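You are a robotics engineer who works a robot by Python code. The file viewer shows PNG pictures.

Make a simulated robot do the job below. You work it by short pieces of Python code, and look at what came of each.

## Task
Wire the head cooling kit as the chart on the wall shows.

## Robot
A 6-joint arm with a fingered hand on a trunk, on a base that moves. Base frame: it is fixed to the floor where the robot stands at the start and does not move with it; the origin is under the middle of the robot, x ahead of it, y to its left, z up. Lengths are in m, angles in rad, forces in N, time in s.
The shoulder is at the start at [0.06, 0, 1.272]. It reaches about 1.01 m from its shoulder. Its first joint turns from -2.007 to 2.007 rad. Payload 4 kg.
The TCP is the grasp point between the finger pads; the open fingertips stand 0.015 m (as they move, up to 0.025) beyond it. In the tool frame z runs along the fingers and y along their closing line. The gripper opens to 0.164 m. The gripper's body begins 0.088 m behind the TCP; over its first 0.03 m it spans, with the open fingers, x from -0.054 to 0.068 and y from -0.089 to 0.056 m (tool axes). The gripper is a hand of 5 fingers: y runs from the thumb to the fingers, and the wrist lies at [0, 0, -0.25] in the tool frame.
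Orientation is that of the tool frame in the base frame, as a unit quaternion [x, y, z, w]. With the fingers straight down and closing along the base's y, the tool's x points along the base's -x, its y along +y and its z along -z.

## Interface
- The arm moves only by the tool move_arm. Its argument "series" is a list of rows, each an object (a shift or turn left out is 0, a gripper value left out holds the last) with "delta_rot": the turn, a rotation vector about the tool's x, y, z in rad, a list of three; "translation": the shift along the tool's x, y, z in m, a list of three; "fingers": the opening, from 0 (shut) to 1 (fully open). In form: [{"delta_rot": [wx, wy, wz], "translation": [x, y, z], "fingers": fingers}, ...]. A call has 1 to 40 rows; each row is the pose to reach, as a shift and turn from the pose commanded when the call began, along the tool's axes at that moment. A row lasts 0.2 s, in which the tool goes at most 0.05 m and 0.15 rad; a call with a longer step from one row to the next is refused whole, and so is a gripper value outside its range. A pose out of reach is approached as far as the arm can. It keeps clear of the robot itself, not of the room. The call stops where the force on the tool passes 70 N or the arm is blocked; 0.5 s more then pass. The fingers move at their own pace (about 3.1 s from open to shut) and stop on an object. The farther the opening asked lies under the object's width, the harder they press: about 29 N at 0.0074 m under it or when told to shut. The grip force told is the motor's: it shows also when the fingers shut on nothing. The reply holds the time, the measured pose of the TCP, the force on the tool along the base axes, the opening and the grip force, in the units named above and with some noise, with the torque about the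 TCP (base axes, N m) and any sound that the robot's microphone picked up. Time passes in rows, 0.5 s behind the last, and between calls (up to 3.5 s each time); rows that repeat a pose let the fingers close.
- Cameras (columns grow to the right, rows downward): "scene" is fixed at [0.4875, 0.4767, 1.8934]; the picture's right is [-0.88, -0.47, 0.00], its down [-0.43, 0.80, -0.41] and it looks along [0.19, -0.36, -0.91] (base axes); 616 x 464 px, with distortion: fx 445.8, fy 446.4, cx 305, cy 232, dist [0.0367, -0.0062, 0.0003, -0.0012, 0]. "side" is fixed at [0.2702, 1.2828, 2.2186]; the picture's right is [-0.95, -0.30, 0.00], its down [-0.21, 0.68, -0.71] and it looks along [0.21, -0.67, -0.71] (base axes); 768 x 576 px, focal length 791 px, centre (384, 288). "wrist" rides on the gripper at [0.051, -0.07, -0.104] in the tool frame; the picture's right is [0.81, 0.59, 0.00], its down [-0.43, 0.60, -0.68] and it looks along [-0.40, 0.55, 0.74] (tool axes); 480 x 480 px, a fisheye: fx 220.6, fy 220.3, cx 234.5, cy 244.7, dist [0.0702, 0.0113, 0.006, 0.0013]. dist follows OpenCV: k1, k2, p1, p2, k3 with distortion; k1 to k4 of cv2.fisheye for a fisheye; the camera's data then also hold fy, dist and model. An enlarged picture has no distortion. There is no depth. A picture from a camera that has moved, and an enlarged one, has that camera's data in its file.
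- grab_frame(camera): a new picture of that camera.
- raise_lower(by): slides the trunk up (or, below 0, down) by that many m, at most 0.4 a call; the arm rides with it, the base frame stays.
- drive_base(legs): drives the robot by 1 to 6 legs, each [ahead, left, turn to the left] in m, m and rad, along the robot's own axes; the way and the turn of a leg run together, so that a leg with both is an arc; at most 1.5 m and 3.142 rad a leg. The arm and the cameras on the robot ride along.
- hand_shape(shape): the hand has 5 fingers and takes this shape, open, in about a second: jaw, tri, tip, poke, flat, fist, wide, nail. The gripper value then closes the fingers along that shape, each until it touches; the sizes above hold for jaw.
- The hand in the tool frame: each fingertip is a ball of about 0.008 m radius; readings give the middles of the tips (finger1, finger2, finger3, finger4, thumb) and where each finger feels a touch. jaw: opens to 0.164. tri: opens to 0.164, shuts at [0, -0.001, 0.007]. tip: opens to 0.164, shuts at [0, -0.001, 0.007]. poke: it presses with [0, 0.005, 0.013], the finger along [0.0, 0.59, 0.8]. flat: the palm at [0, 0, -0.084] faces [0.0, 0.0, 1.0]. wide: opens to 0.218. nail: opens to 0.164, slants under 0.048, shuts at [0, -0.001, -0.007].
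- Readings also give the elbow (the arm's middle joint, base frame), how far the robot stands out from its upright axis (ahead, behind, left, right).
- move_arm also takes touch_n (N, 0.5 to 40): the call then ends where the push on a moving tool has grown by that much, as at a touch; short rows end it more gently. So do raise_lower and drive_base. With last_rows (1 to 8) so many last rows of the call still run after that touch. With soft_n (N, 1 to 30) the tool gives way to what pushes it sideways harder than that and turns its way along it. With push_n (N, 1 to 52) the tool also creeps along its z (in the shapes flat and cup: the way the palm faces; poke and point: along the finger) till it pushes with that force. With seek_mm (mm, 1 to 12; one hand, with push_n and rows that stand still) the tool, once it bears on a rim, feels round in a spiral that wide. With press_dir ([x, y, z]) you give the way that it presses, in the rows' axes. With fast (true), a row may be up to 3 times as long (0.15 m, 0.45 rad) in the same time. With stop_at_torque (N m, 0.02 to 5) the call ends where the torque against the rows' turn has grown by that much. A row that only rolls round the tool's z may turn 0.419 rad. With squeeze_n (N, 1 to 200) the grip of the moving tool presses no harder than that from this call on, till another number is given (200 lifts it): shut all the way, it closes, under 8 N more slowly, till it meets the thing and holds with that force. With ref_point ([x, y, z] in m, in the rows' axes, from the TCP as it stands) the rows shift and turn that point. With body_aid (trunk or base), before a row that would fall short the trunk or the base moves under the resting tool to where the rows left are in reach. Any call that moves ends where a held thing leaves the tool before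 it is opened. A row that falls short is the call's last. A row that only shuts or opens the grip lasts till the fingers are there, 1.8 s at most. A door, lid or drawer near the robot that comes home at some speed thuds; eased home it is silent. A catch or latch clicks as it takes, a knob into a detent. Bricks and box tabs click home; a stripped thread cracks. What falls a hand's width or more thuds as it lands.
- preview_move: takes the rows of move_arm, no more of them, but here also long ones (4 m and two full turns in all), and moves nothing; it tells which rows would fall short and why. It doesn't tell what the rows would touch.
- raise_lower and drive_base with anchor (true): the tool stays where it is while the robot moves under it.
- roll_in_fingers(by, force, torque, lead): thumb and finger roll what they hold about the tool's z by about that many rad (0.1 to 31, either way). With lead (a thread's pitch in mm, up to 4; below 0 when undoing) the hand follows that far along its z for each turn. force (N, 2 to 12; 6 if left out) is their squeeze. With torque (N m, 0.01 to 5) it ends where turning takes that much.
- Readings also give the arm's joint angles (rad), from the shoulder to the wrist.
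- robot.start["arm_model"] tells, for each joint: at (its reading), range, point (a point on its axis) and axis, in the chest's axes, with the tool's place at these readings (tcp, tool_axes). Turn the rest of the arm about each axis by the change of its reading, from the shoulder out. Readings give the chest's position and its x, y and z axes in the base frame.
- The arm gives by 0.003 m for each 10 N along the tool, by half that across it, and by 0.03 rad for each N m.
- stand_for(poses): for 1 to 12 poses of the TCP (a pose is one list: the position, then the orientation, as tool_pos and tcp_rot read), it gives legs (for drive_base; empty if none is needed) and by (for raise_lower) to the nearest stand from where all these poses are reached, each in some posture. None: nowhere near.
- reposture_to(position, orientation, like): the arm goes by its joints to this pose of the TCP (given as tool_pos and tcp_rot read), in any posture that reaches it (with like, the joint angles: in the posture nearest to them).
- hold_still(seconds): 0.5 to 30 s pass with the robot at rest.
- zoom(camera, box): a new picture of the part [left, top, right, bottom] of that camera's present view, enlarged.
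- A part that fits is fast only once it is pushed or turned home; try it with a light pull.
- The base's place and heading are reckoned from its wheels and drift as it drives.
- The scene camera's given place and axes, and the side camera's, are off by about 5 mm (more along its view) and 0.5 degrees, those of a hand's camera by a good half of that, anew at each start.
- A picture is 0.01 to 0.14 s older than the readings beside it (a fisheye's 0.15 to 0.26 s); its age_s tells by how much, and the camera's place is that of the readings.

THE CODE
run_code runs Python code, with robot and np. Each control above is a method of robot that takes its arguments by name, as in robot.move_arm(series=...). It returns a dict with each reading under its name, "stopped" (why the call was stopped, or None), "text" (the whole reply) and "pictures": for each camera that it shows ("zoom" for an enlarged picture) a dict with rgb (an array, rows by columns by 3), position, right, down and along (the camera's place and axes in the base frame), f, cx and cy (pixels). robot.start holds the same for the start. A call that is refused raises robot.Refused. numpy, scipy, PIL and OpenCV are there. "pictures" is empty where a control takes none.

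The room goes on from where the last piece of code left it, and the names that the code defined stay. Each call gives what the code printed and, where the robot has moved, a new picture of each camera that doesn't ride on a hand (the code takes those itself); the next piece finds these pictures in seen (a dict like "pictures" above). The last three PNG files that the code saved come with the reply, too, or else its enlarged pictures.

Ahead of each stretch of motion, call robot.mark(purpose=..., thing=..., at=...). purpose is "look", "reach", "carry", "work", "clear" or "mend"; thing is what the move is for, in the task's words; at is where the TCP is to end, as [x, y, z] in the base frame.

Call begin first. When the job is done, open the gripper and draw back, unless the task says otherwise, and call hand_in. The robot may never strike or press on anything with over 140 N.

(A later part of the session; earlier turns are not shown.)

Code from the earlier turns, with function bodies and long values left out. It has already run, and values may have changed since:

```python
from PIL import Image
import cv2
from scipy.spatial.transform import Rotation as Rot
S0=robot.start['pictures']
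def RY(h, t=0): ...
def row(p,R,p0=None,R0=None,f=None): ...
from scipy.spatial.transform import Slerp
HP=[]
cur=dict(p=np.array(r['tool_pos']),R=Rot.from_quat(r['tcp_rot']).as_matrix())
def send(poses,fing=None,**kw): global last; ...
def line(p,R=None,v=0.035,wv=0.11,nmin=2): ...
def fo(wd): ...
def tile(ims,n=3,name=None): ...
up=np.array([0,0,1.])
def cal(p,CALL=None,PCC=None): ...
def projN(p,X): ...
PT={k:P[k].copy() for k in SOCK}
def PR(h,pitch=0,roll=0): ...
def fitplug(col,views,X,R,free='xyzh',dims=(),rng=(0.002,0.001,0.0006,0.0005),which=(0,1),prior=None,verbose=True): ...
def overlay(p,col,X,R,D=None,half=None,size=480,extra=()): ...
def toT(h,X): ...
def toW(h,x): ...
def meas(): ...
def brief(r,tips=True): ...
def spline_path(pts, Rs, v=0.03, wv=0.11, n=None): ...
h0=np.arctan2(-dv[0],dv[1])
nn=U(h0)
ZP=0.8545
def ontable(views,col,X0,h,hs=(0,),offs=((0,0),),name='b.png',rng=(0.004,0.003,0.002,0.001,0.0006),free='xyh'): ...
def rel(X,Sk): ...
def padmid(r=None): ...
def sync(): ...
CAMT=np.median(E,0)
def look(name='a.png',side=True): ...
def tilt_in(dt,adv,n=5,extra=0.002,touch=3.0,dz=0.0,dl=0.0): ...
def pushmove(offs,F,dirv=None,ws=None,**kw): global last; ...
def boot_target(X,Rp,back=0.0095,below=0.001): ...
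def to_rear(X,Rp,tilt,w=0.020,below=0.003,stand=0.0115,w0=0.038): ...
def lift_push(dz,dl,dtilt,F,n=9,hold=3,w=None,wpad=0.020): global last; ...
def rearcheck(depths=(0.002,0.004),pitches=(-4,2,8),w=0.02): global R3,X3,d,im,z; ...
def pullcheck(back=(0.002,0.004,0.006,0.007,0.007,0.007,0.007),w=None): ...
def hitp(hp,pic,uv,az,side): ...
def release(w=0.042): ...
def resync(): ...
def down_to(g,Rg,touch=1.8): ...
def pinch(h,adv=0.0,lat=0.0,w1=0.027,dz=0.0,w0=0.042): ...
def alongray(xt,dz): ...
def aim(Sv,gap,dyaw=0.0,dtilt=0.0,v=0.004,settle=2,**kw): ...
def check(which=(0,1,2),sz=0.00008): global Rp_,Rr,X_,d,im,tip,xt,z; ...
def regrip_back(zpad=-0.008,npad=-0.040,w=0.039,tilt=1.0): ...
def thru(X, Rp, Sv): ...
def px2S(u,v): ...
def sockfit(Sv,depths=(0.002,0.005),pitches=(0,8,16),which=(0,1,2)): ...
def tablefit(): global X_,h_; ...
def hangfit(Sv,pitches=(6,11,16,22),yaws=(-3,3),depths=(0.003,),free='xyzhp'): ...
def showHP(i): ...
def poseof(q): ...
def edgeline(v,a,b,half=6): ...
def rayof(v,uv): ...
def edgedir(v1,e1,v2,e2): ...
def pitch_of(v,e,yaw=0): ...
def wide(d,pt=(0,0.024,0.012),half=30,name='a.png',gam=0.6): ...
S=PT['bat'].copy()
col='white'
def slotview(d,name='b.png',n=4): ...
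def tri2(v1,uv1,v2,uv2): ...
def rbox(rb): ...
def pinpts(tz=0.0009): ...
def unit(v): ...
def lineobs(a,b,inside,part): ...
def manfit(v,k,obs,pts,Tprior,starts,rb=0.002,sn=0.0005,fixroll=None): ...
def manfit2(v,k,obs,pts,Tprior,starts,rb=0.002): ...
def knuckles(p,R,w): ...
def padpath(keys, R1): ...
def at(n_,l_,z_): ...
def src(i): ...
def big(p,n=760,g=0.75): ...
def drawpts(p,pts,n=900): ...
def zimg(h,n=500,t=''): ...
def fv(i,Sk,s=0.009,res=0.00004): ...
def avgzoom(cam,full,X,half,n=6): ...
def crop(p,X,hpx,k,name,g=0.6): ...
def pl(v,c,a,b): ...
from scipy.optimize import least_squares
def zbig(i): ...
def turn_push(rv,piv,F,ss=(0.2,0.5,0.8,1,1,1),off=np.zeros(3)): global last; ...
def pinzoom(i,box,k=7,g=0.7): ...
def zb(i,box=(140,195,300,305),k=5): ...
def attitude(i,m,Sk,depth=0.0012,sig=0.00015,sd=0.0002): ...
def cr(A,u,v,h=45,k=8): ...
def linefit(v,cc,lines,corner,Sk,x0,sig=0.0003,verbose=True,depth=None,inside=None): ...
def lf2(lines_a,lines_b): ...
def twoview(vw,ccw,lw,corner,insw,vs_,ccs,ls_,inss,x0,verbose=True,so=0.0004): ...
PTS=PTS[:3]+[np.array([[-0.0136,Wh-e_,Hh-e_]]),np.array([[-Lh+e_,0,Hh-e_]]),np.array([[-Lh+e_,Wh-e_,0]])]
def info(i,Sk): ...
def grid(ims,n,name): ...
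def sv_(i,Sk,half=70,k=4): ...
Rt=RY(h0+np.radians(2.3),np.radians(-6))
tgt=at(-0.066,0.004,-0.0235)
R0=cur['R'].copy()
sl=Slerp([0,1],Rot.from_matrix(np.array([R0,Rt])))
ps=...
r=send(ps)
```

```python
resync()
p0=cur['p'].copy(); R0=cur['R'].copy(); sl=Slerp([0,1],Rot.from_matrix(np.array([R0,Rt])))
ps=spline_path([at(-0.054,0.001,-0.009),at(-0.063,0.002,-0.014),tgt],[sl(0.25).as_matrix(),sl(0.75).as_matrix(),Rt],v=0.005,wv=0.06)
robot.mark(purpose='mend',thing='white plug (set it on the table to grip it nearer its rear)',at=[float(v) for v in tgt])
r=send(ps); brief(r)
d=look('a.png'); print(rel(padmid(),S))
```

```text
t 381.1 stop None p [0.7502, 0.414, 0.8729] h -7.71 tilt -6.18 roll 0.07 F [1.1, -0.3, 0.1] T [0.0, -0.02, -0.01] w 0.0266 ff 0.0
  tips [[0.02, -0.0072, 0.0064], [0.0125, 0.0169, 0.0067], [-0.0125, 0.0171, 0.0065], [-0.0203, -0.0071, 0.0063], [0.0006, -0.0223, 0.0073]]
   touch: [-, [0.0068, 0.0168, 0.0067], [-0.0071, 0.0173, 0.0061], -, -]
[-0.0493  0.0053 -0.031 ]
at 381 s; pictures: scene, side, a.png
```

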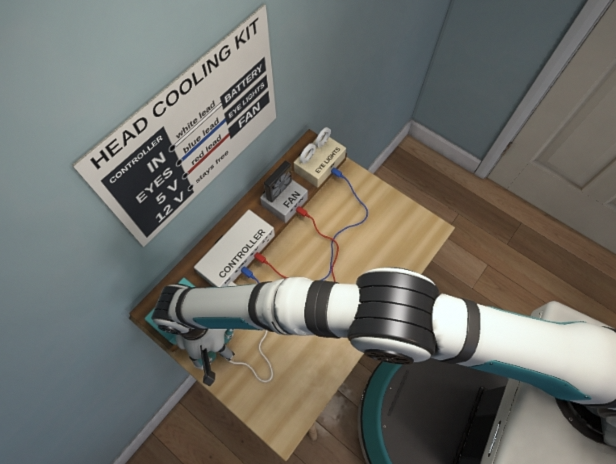

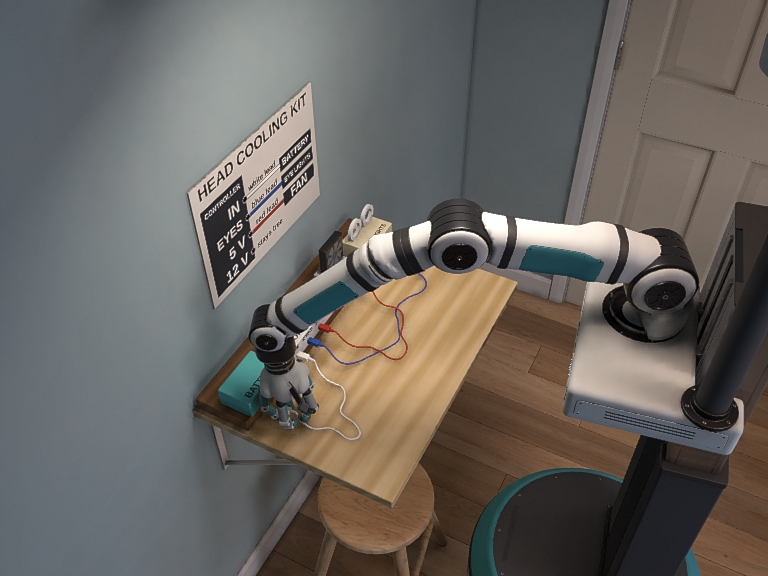

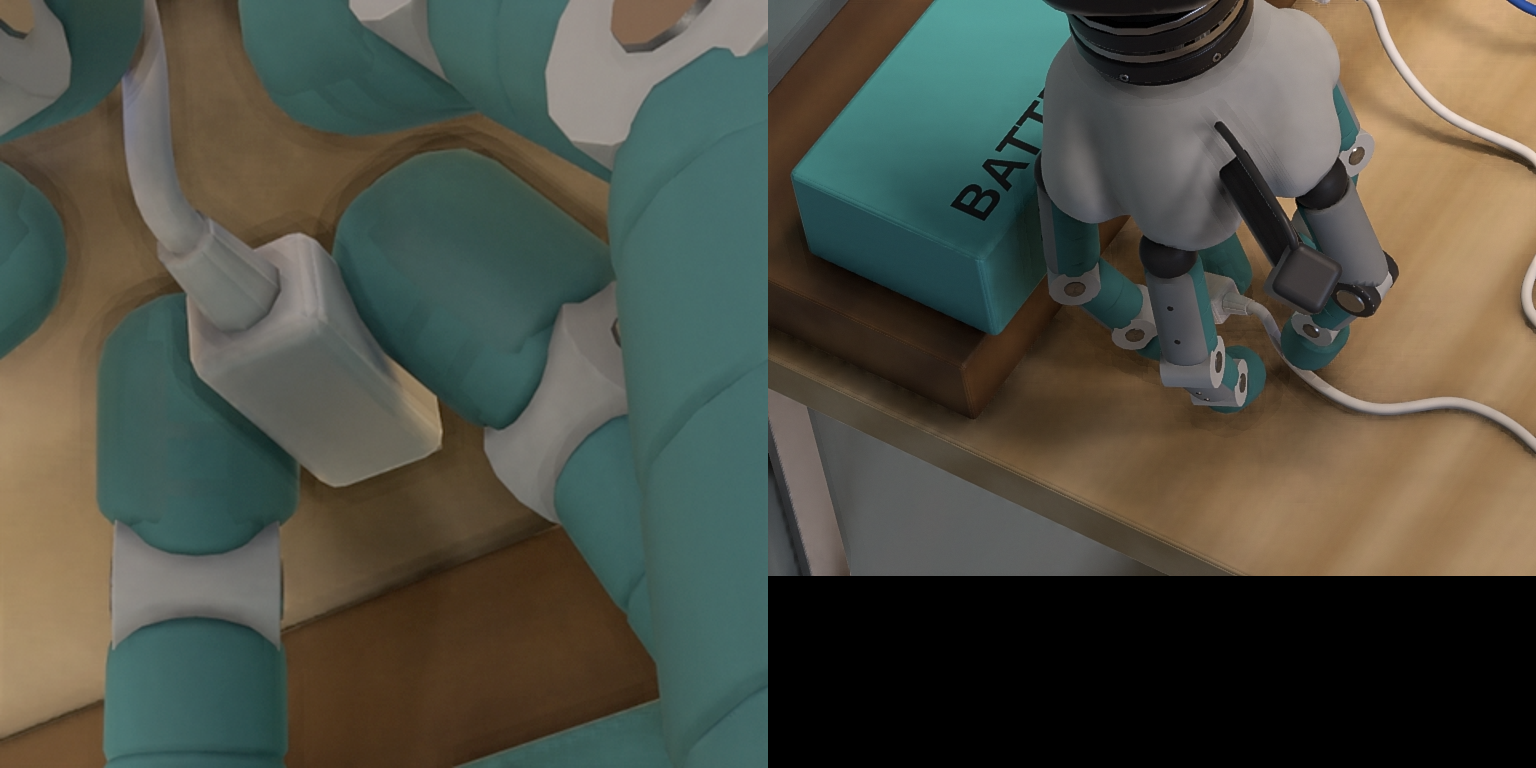

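```python
robot.mark(purpose='mend',thing='white plug (set it on the table to grip it nearer its rear)',at=[float(v) for v in meas()[0]-up*0.004])
c0=cur['p'].copy(); R0=cur['R'].copy(); m0=meas()[0]
r=send([(c0-up*0.001*i,R0) for i in range(1,7)],touch_n=2.0); brief(r); print(rel(meas()[0],S),rel(padmid(),S))
d=look('a.png'); print(rel(d['rd']['p'],S))
```

```text
t 383.1 stop stopped in row 6: the force on the tool changed by as much as was asked; the commanded pose now lies on the row's line, as far along as the tool got p [0.75, 0.414, 0.8665] h -7.87 tilt -6.18 roll 0.06 F [-0.2, -1.1, 1.3] T [-0.01, 0.02, -0.01] w 0.0291 ff 0.0
  tips [[0.02, -0.0072, 0.0064], [0.0125, 0.0169, 0.0067], [-0.0121, 0.0169, 0.0063], [-0.0203, -0.0071, 0.0063], [-0.0007, -0.0225, 0.0052]]
   touch: [-, [0.0069, 0.0175, 0.009], [-0.0069, 0.0185, 0.0071], -, -]
   stopped in row 6: the force on the tool changed by as much as was asked; the commanded pose now lies on the row's line, as far along as the tool got
[-0.0657  0.0045 -0.029 ] [-0.0496  0.0054 -0.0373]
[-0.0645  0.0054 -0.0287]
at 383 s; pictures: scene, side, a.png
```

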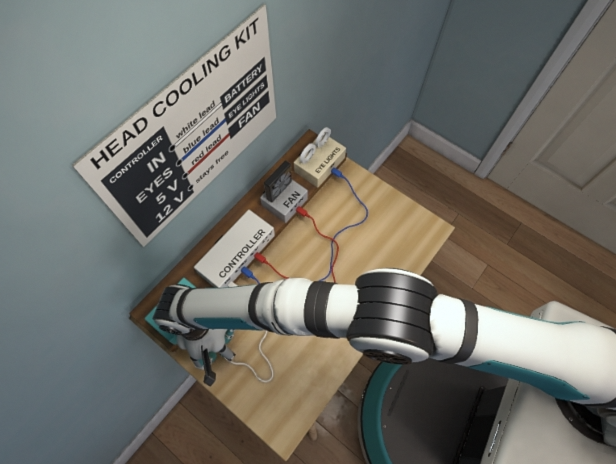

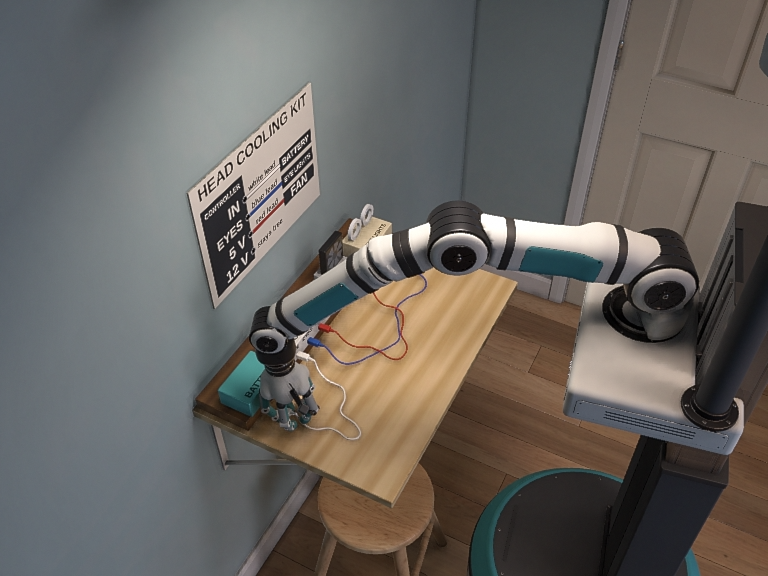

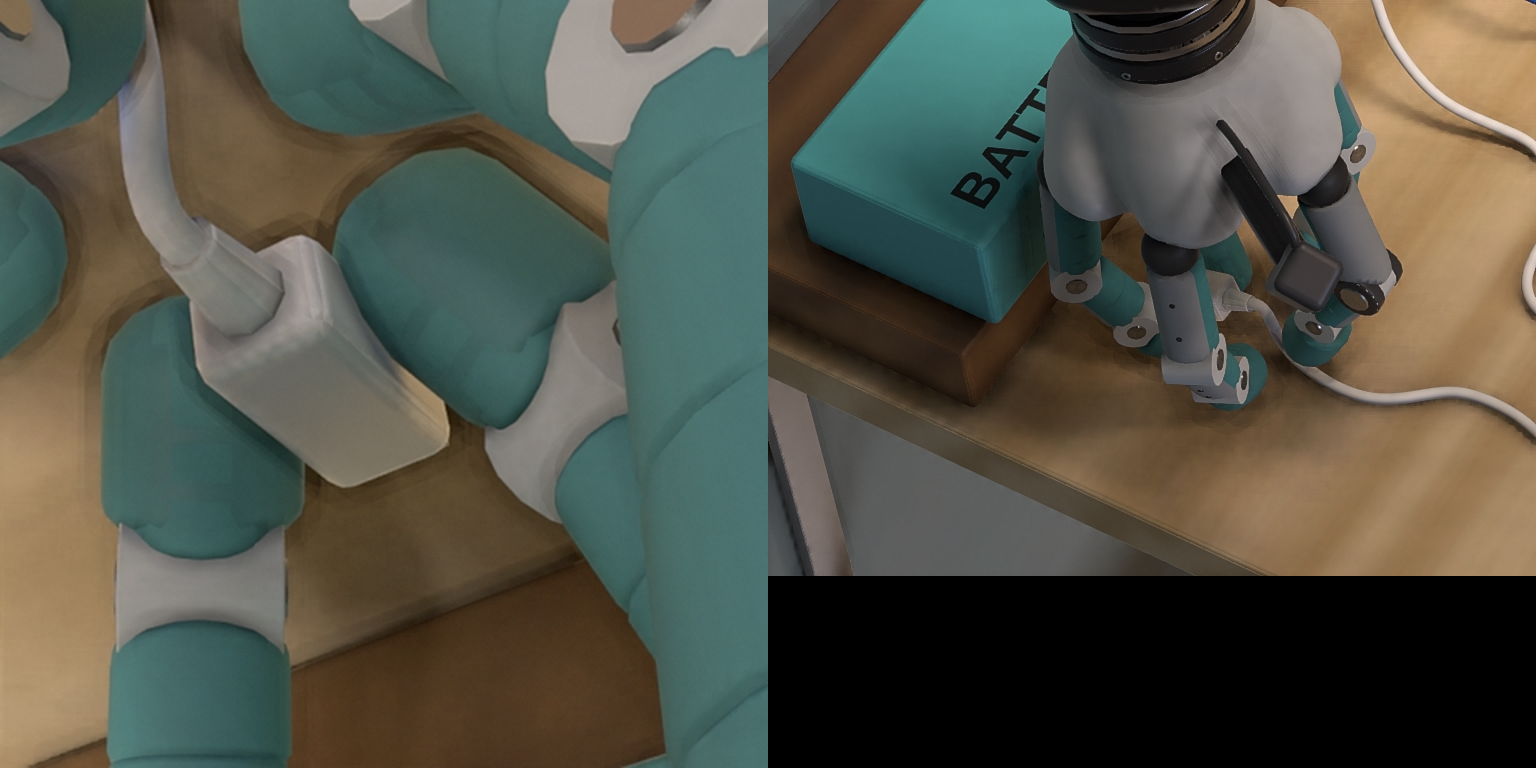

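```python
c0=cur['p'].copy(); R0=cur['R'].copy()
robot.mark(purpose='mend',thing='white plug (let it lie down on the table)',at=[float(v) for v in meas()[0]+up*0.001-nn*0.003])
ps=[(c0+up*a-nn*b,R0) for a,b in ((0.001,0),(0.001,0.0005),(0.001,0.0015),(0.001,0.003),(0.001,0.003))]
r=send(ps,fing=[fo(w) for w in (0.031,0.035,0.039,0.042,0.042)]); brief(r); print(rel(meas()[0],S),rel(padmid(),S))
d=look('a.png'); print(rel(d['rd']['p'],S))
X0=toW(d,[0,0.035,0.008])
XP,hP=ontable([d['zt']],col,X0,h0,hs=(-6,0,6),offs=((0,0),(0.003,0),(-0.003,0),(0,0.003),(0,-0.003)),name='b.png')
print(rel(XP,S),np.degrees(hP-h0),toT(d,XP))
```

```text
t 384.5 stop None p [0.7469, 0.4153, 0.8694] h -7.87 tilt -6.18 roll 0.06 F [-0.1, 0.6, -0.8] T [0.0, -0.03, 0.0] w 0.043 ff 0.0
  tips [[0.0278, -0.0094, 0.0057], [0.0169, 0.0235, 0.0063], [-0.0168, 0.0244, 0.0074], [-0.0286, -0.0091, 0.006], [-0.0001, -0.028, 0.0066]]
[-0.069   0.0052 -0.0261] [-0.0459  0.0063 -0.0355]
[-0.0675  0.0035 -0.0275]
on table [0.7849 0.4066 0.8545] -5.8 score 24.0
[-0.03    0.0035 -0.041 ] 4.416411505482305 [-0.0017  0.0387  0.0094]
at 384 s; pictures: scene, side, a.png, b.png
```

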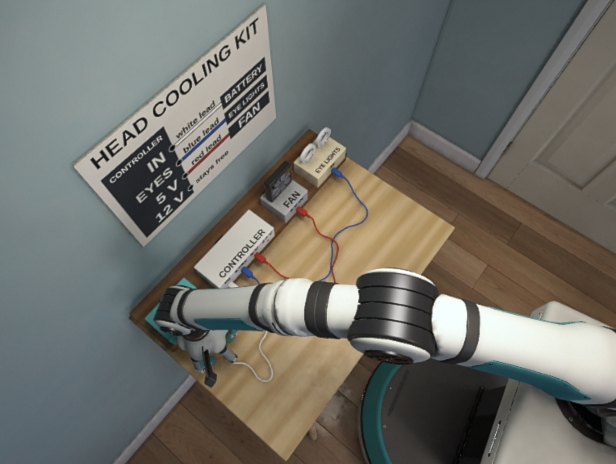

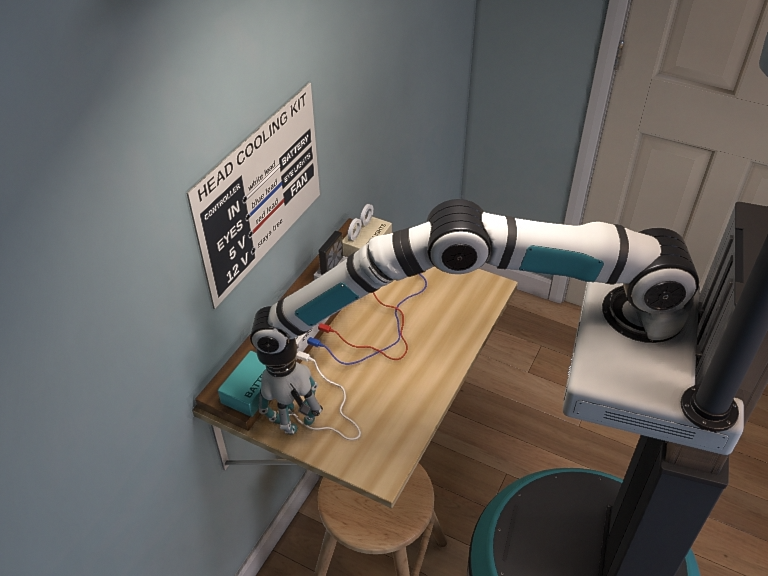

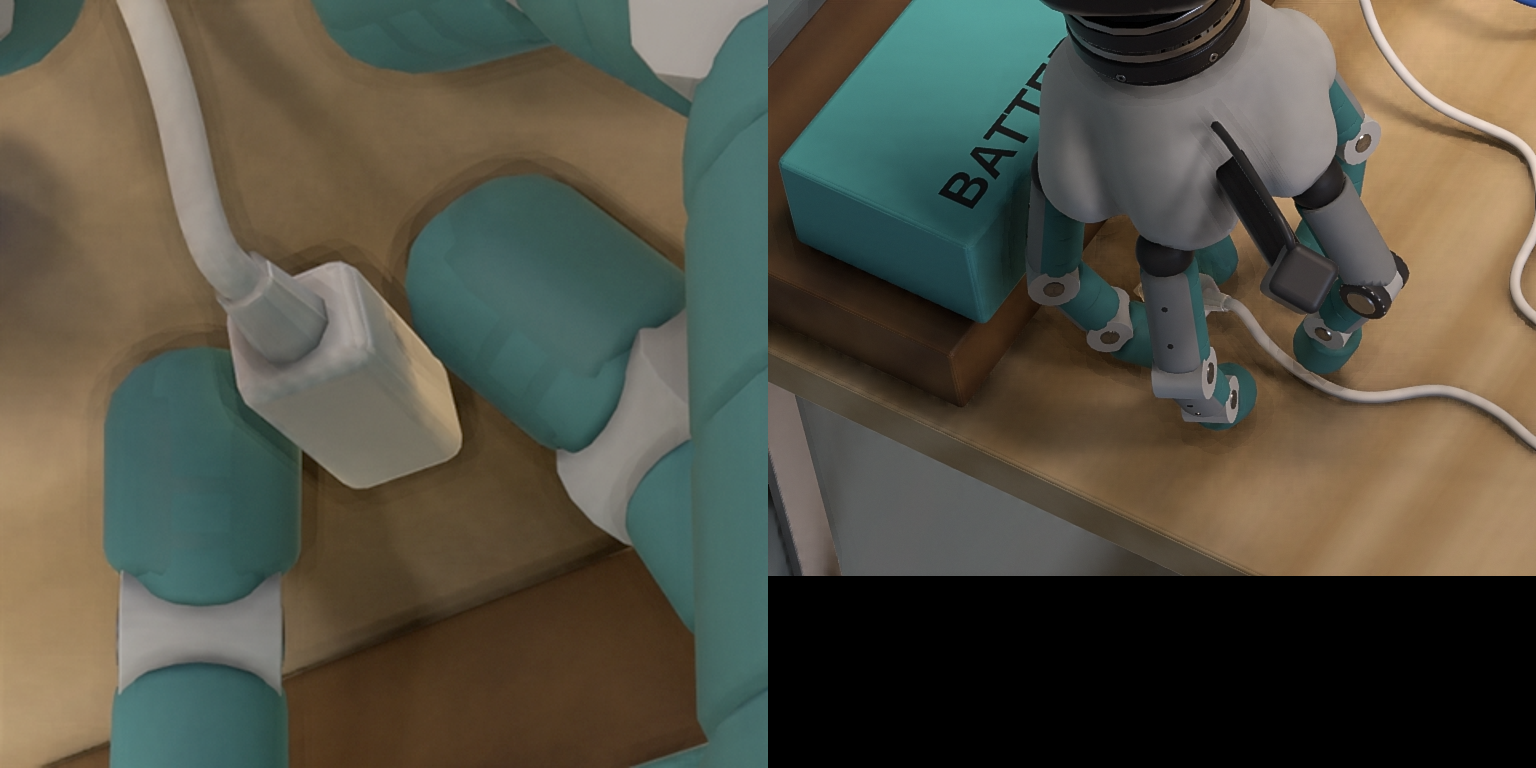

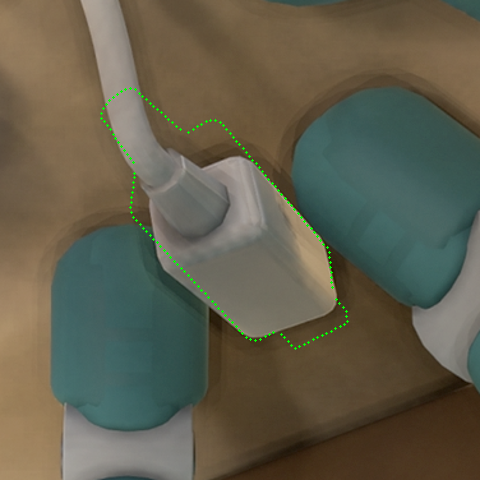

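```python
d=look('a.png'); i_=len(HP)-1; Image.fromarray(zb(i_,(100,90,350,360),4)).save('c.png')
zsA=avgzoom('side',S0['side'],at(-0.045,0.004,-0.036),64); cs=crop(zsA,at(-0.045,0.004,-0.036),80,7,'b.png',0.8); print(cs, d['zt']['rgb'].shape)
```

```text
(331, 196, 7) (480, 480, 3)
at 384 s; pictures: a.png, c.png, b.png
```

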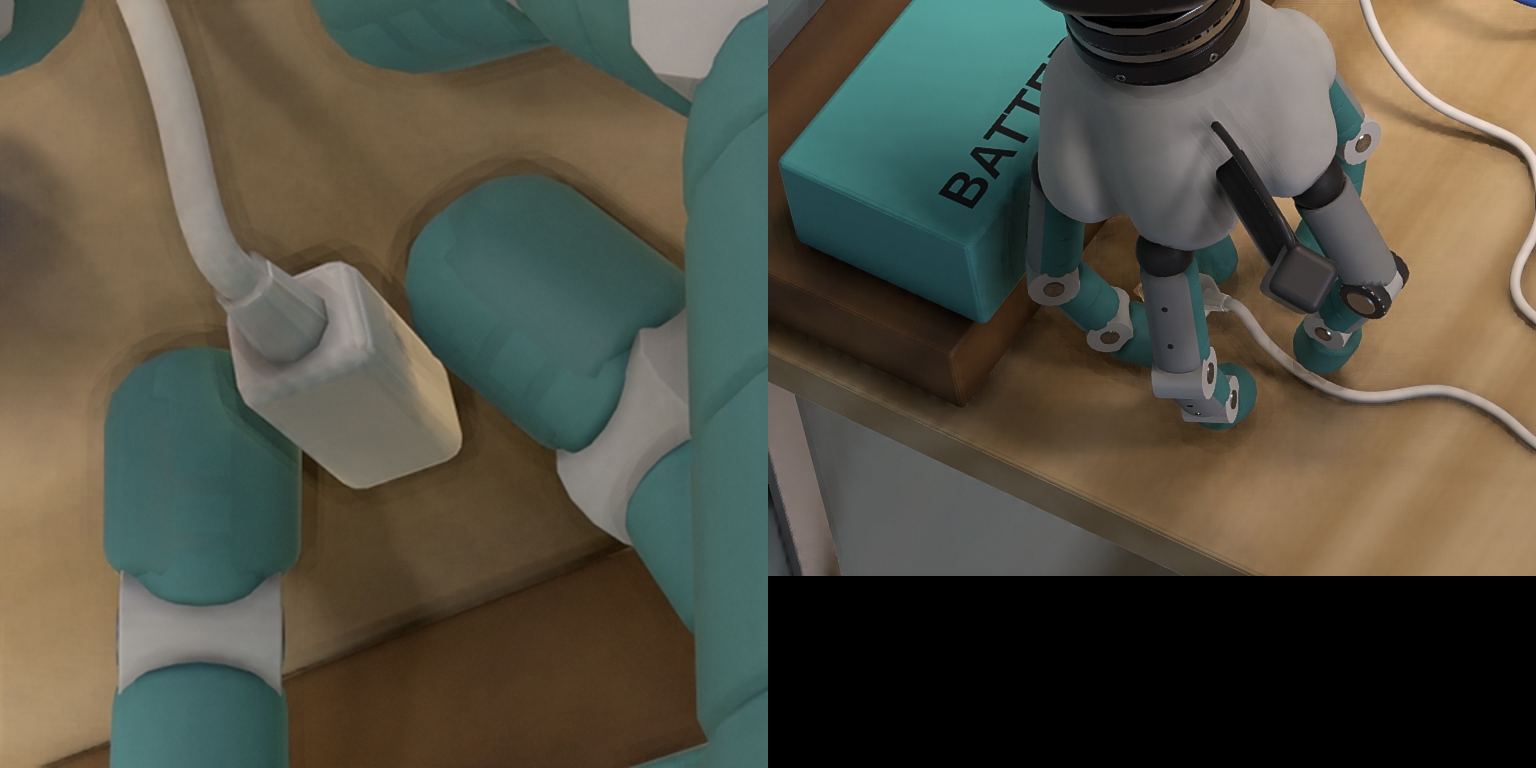

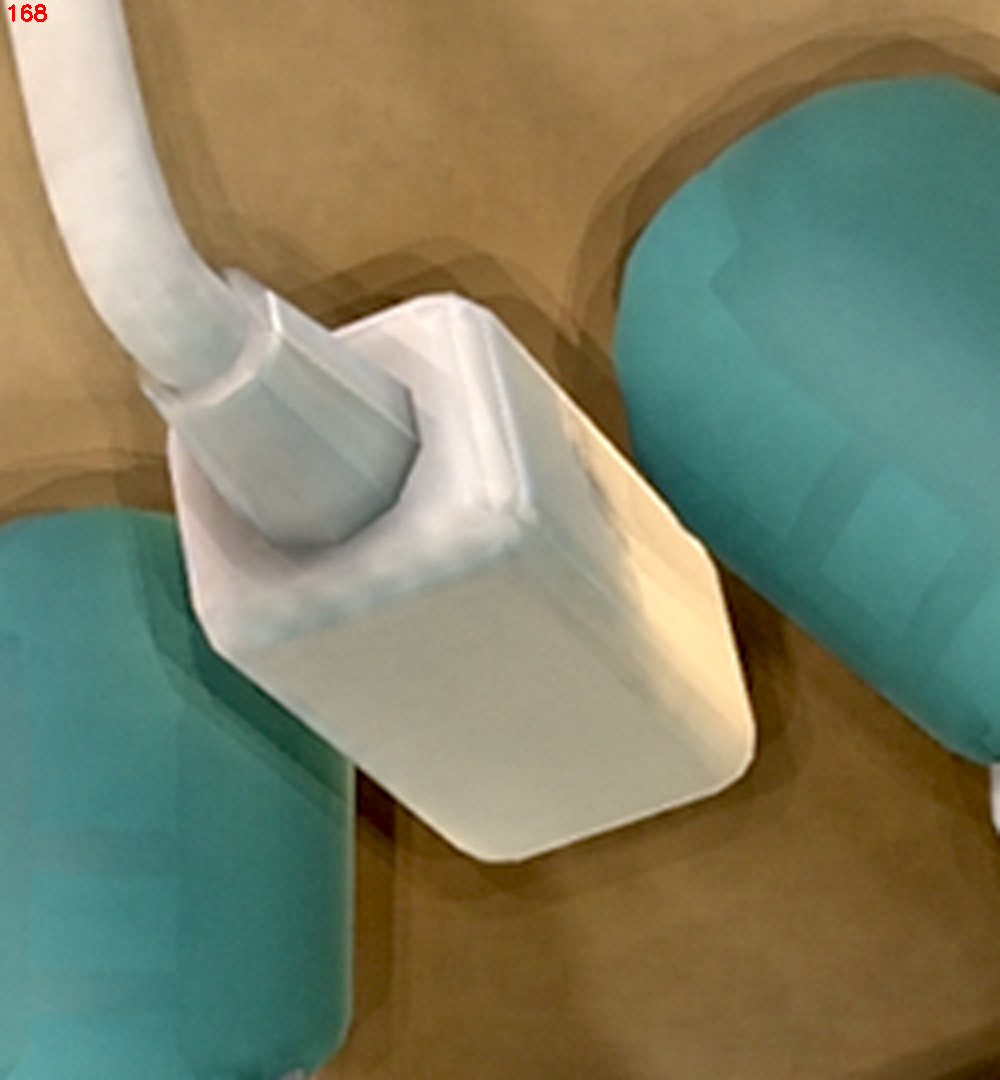

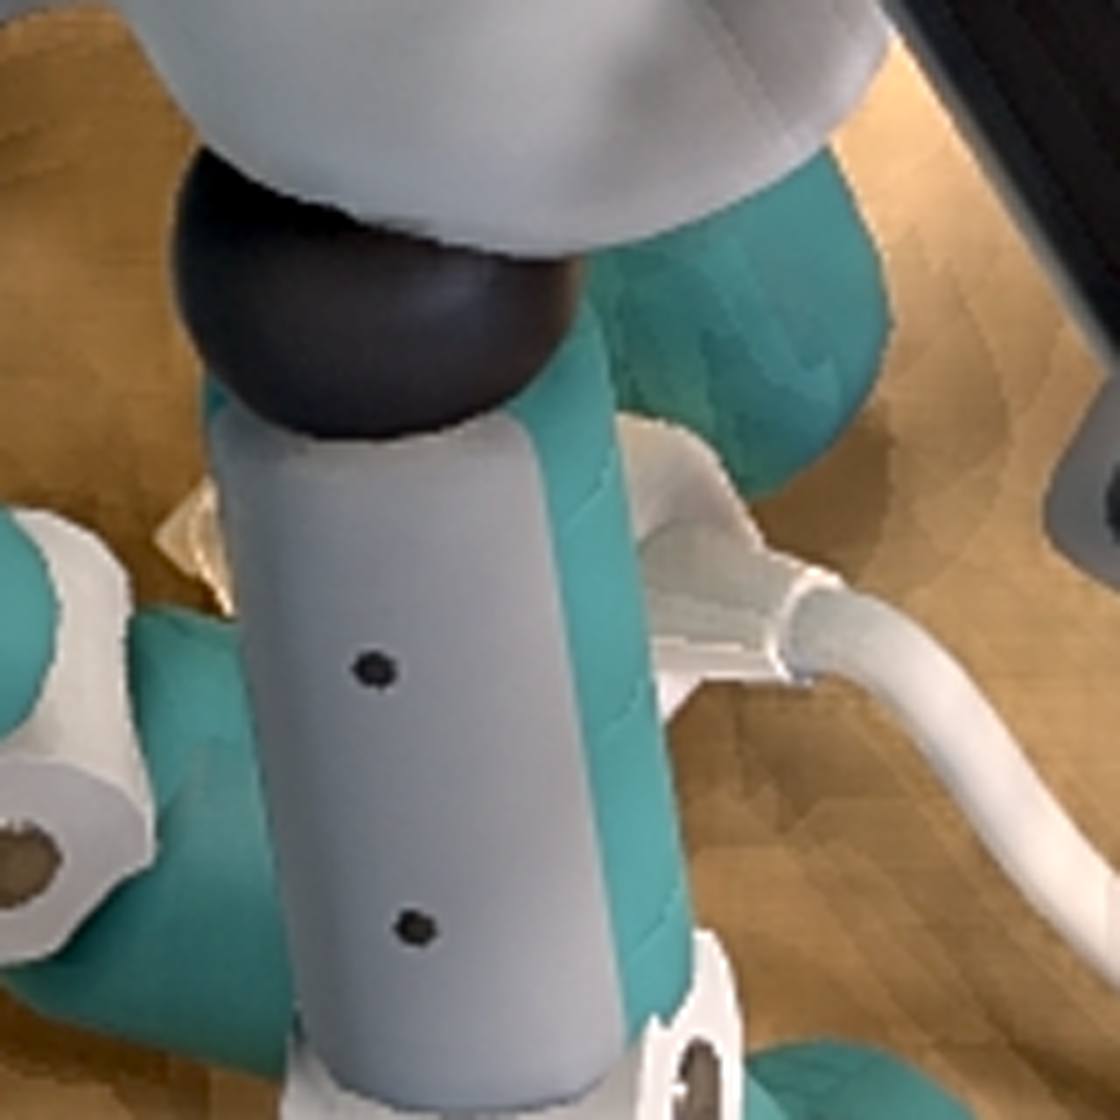

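```python
def wfit(v,cc,lines,inside,X0,x0,extra=None,verbose=True):
    C=cal(v)['position']; uv=lambda q:((q[0]+.5)/cc[2]-.5+cc[0],(q[1]+.5)/cc[2]-.5+cc[1]); L=[]
    for a,b,part,ax,sa,*io in lines:
        ins=rayof(v,uv(io[0] if io else inside)); n_=pl(v,cc,a,b); n_=-n_ if n_@ins>0 else n_; L.append((n_,part,ax,sa))
    def f(x):
        R=PR(h0+x[0],x[1],x[2]); X=X0+x[3:6]; out=[]
        for n_,part,ax,sa in L:
            out.append(((X+PTS[part]@R.T-C)@n_).max()/0.00015)
            if ax is not None: out.append(R[:,ax]@n_/sa)
        if extra: out+=list(extra(X,R))
        return out
    o=least_squares(f,list(x0)+[0,0,0],x_scale=[1,1,1,.01,.01,.01]); x=o.x; sd=np.sqrt(np.diag(np.linalg.inv(o.jac.T@o.jac)))
    R=PR(h0+x[0],x[1],x[2]); X=X0+x[3:6]
    if verbose: print('ypr',np.round(np.degrees(x[:3]),1),'+-',np.round(np.degrees(sd[:3]),1),'face',np.round(rel(X,S)*1000,1),'+-',np.round(sd[3:]*1000,1),'cost',round(o.cost,1),'\n',np.round(o.fun,1))
    return X,R
v=d['zt']; ccw=(100,90,4)
lw=[((235,665),(460,848),0,0,0.008),((530,857),(725,790),0,1,0.012),((718,575),(752,725),0,2,0.02),((495,320),(690,535),0,0,0.008),((340,328),(425,296),0,1,0.03),((170,450),(195,600),0,2,0.02),
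    ((230,625),(505,530),4,1,0.02),((540,535),(730,755),3,0,0.02),((470,310),(512,500),5,2,0.02)]
low=lambda X,R:min((X+PTS[k]@R.T)[:,2].min() for k in (0,2))
for ex in (None,lambda X,R:[(low(X,R)-(ZP-0.0057))/0.0008]):
    Xq,Rq=wfit(v,ccw,lw,(450,650),toW(d,[0,0.036,0.008]),[0,-0.3,0],ex)
    print('face T',np.round(toT(d,Xq)*1000,1),'rear T',np.round(toT(d,Xq-Rq[:,0]*0.0272)*1000,1),'low',round((low(Xq,Rq)-S[2])*1000,1))
tile([overlay(v,col,Xq,Rq,size=760),overlay(zsA,col,Xq,Rq,size=760)],2,'b.png');
```

```text
ypr [ -4.7 -24.2   0.3] +- [0.4 0.6 0.5] face [-31.2   3.3 -41.5] +- [0.7 0.5 0.9] cost 2.9 
 [ 0.2  0.5 -0.4  0.5  0.2  0.5  0.4 -0.4 -0.4  0.5  0.2  0.4 -0.1  1.   0.1  1.6 -0.3 -0.5]
face T [-1.9 37.5 10. ] rear T [ 1.3 11.8  1.6] low -46.2
ypr [ -4.7 -24.1   0.4] +- [0.4 0.5 0.5] face [-31.    3.2 -41.8] +- [0.5 0.3 0.6] cost 3.0 
 [ 0.1  0.5 -0.4  0.5  0.1  0.5  0.3 -0.4 -0.5  0.5  0.   0.4 -0.   1.   0.   1.6 -0.3 -0.5  0.3]
face T [-2.  37.8 10.3] rear T [ 1.2 12.1  1.9] low -46.5
at 384 s; pictures: b.png
```

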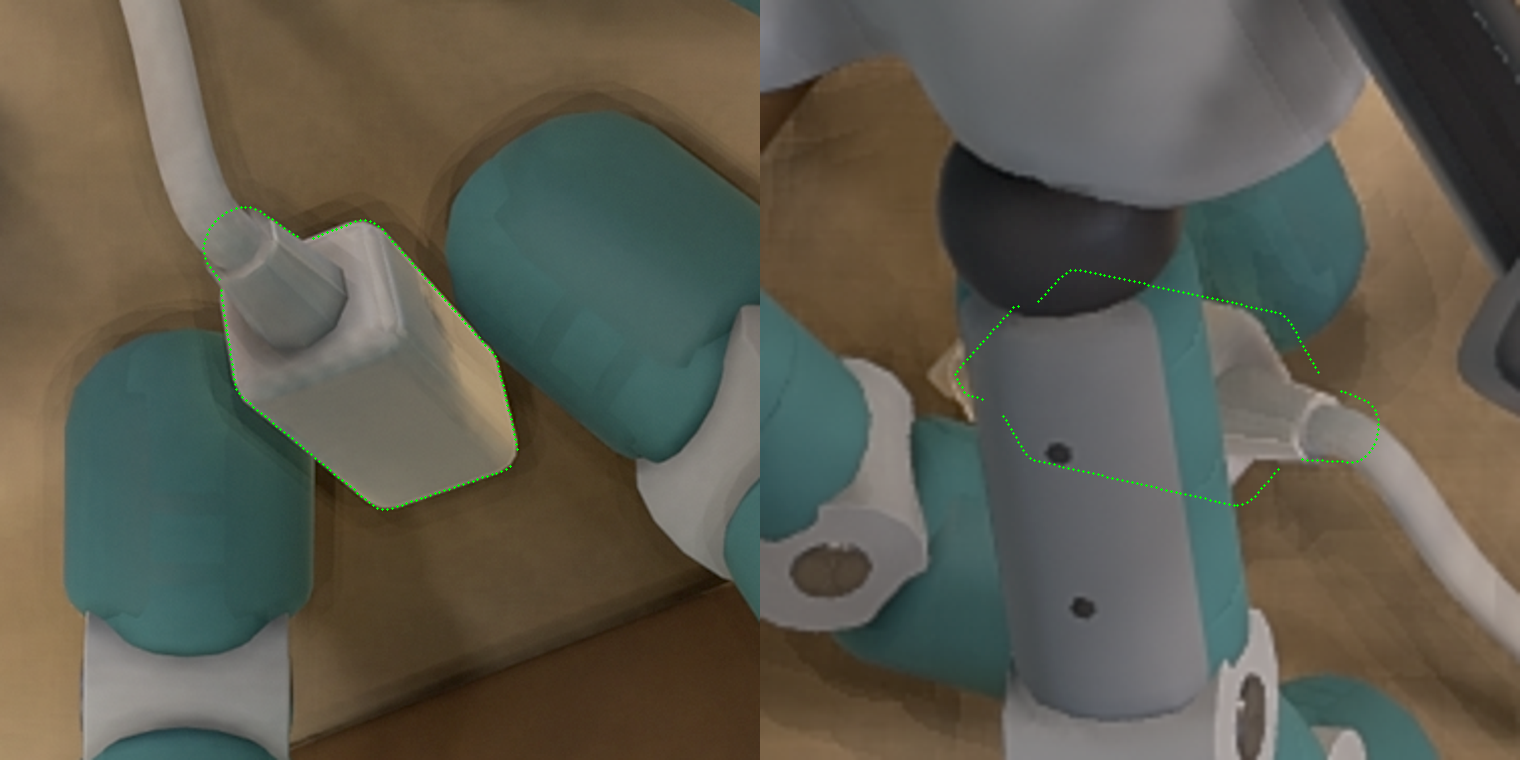

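```python
def balls(v,p,R,tips,rad=0.008,size=900,X=None,Rp=None):
    q=cal(v); k=size/v['rgb'].shape[1]
    A=np.ascontiguousarray(cv2.resize((255*(v['rgb']/255.)**0.7).astype(np.uint8),None,fx=k,fy=k,interpolation=cv2.INTER_CUBIC))
    for t in tips:
        Y=p+R@np.array(t); u=projN(q,Y); r_=q['f']*rad/((Y-q['position'])@q['along'])
        cv2.circle(A,tuple(int(round(x)) for x in (u+.5)*k-.5),int(r_*k),(255,0,255),1); cv2.drawMarker(A,tuple(int(round(x)) for x in (u+.5)*k-.5),(255,0,255),cv2.MARKER_CROSS,10,1)
    return A
def tipsN(w):
    r=(w+0.016)/2; return [[r*0.951,-r*0.309,0.007],[r*0.588,r*0.809,0.007],[-r*0.588,r*0.809,0.007],[-r*0.951,-r*0.309,0.007],[0,-r,0.007]]
tile([balls(d['zt'],d['rd']['p'],d['rd']['R'],tipsN(0.042)),balls(zsA,d['rd']['p'],d['rd']['R'],tipsN(0.042))],2,'b.png'); print(CAMT)
```

```text
[ 0.0514 -0.0703 -0.1028]
at 384 s; pictures: b.png
```

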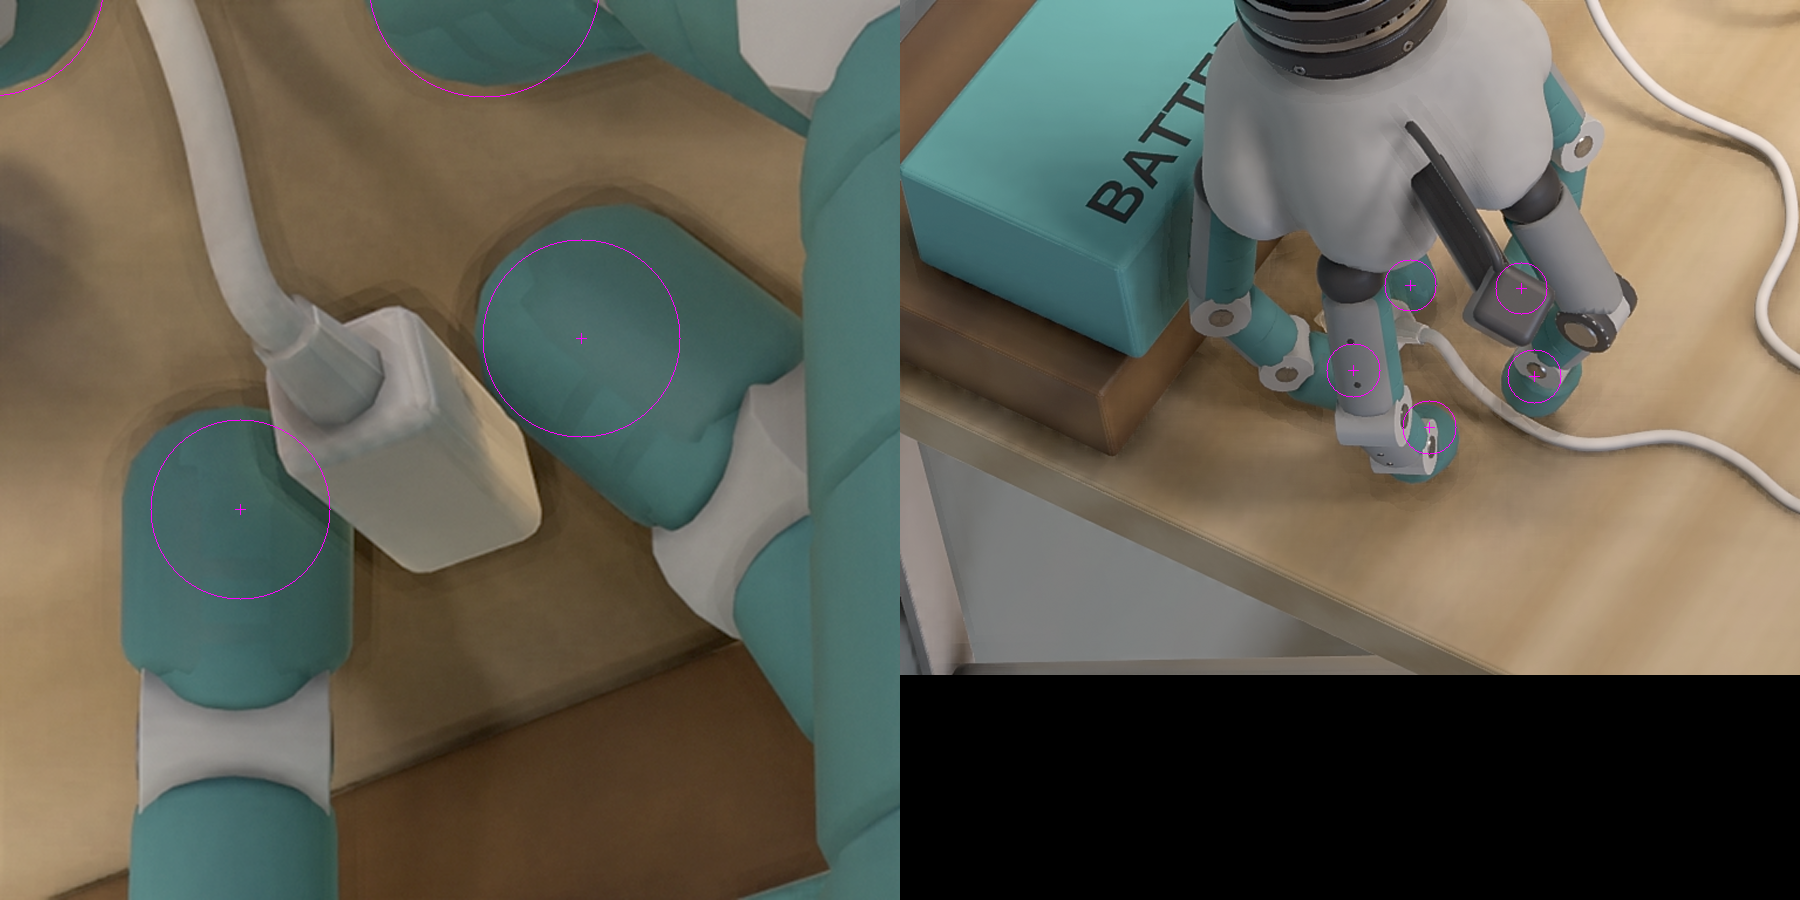

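```python
resync()
hq=np.arctan2(Rq[1,0],Rq[0,0]); Rg=RY(hq,np.radians(-12))
SRp=Xq-Rq[:,0]*(0.0272+0.0068)
g=SRp-Rg@np.array([0,0.0153,0.0067]); print(rel(g,S),'rear T',Rg.T@(Xq-Rq[:,0]*0.0272-g))
dp=g-d['rd']['p']
ps=line(cur['p']+dp,Rg,v=0.003,wv=0.04); ps.append(ps[-1]); print(len(ps),[float(knuckles(p_,R_,0.042)) for p_,R_ in ps])
def gap(p_,R_,w):
    out=[]
    for t in tipsN(w)[1:3]:
        e=Rq.T@(p_+R_@np.array(t)-Xq)+[0.0136,0,0]; out.append(round((np.linalg.norm(np.maximum(abs(e)-[0.0136,0.00675,0.0057],0))-0.008)*1000,1))
    return out
print([gap(p_,R_,0.042) for p_,R_ in ps])
print(robot.preview_move(series=[row(*x_) for x_ in ps])['text'])
```

```text
[-0.0755  0.0068 -0.0182] rear T [-0.      0.022   0.0081]
6 [6.2, 8.1, 8.4, 8.7, 9.0, 9.0]
[[np.float64(3.1), np.float64(1.3)], [np.float64(3.1), np.float64(1.4)], [np.float64(3.1), np.float64(1.4)], [np.float64(3.1), np.float64(1.5)], [np.float64(3.1), np.float64(1.5)], [np.float64(3.1), np.float64(1.5)]]
every row is in reach
fingertips at the last pose, as now bent (base frame): [[0.738, 0.448, 0.873], [0.765, 0.43, 0.866], [0.757, 0.397, 0.865], [0.723, 0.394, 0.873], [0.712, 0.426, 0.877]]
at 384 s; pictures: scene, side
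```

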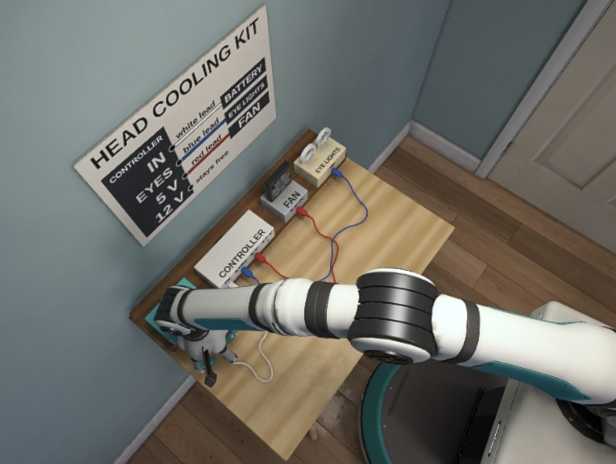

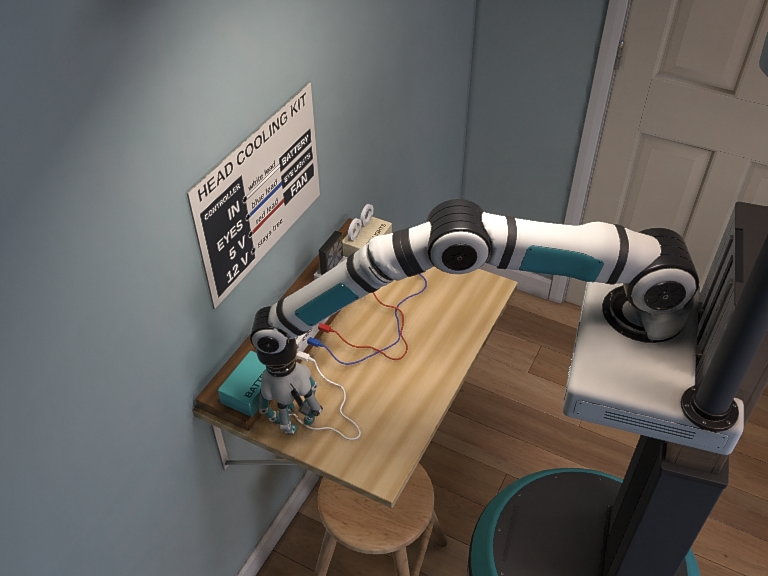

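```python
robot.mark(purpose='mend',thing='white plug (pads to its rear)',at=[float(v) for v in g])
Xq0,Rq0=Xq.copy(),Rq.copy()
r=send(ps); brief(r)
d=look('a.png'); i_=len(HP)-1
Xq,Rq,_=fitplug(col,[d['zt']],Xq0,Rq0,free='xyzhpr',rng=(0.002,0.0012,0.0008,0.0005),which=(0,1))
print('face T',np.round(toT(d,Xq)*1000,1),'rear T',np.round(toT(d,Xq-Rq[:,0]*0.0272)*1000,1),'SR end T',np.round(toT(d,Xq-Rq[:,0]*0.0375)*1000,1),'moved',rel(Xq,Xq0))
Image.fromarray(overlay(d['zt'],col,Xq,Rq,size=760)).save('b.png'); Image.fromarray(zb(i_,(110,110,360,380),4)).save('c.png')
```

```text
t 386.1 stop None p [0.7396, 0.4183, 0.8776] h -15.02 tilt -11.9 roll 0.15 F [-0.5, 0.3, 0.2] T [-0.01, 0.02, -0.03] w 0.043 ff 0.1
  tips [[0.0278, -0.0094, 0.0057], [0.0169, 0.0235, 0.0063], [-0.0168, 0.0244, 0.0074], [-0.0286, -0.0091, 0.006], [-0.0001, -0.028, 0.0066]]
white X [0.7827 0.41   0.8569] h,pitch,roll [-15.37 -24.88  -0.58] n [91] med 0.21 {}
face T [ 2.5 46.7 10.6] rear T [ 2.6 20.3  4.4] SR end T [ 2.7 10.2  2.1] moved [-0.0018  0.0032  0.0032]
at 386 s; pictures: scene, side, a.png, b.png, c.png
```

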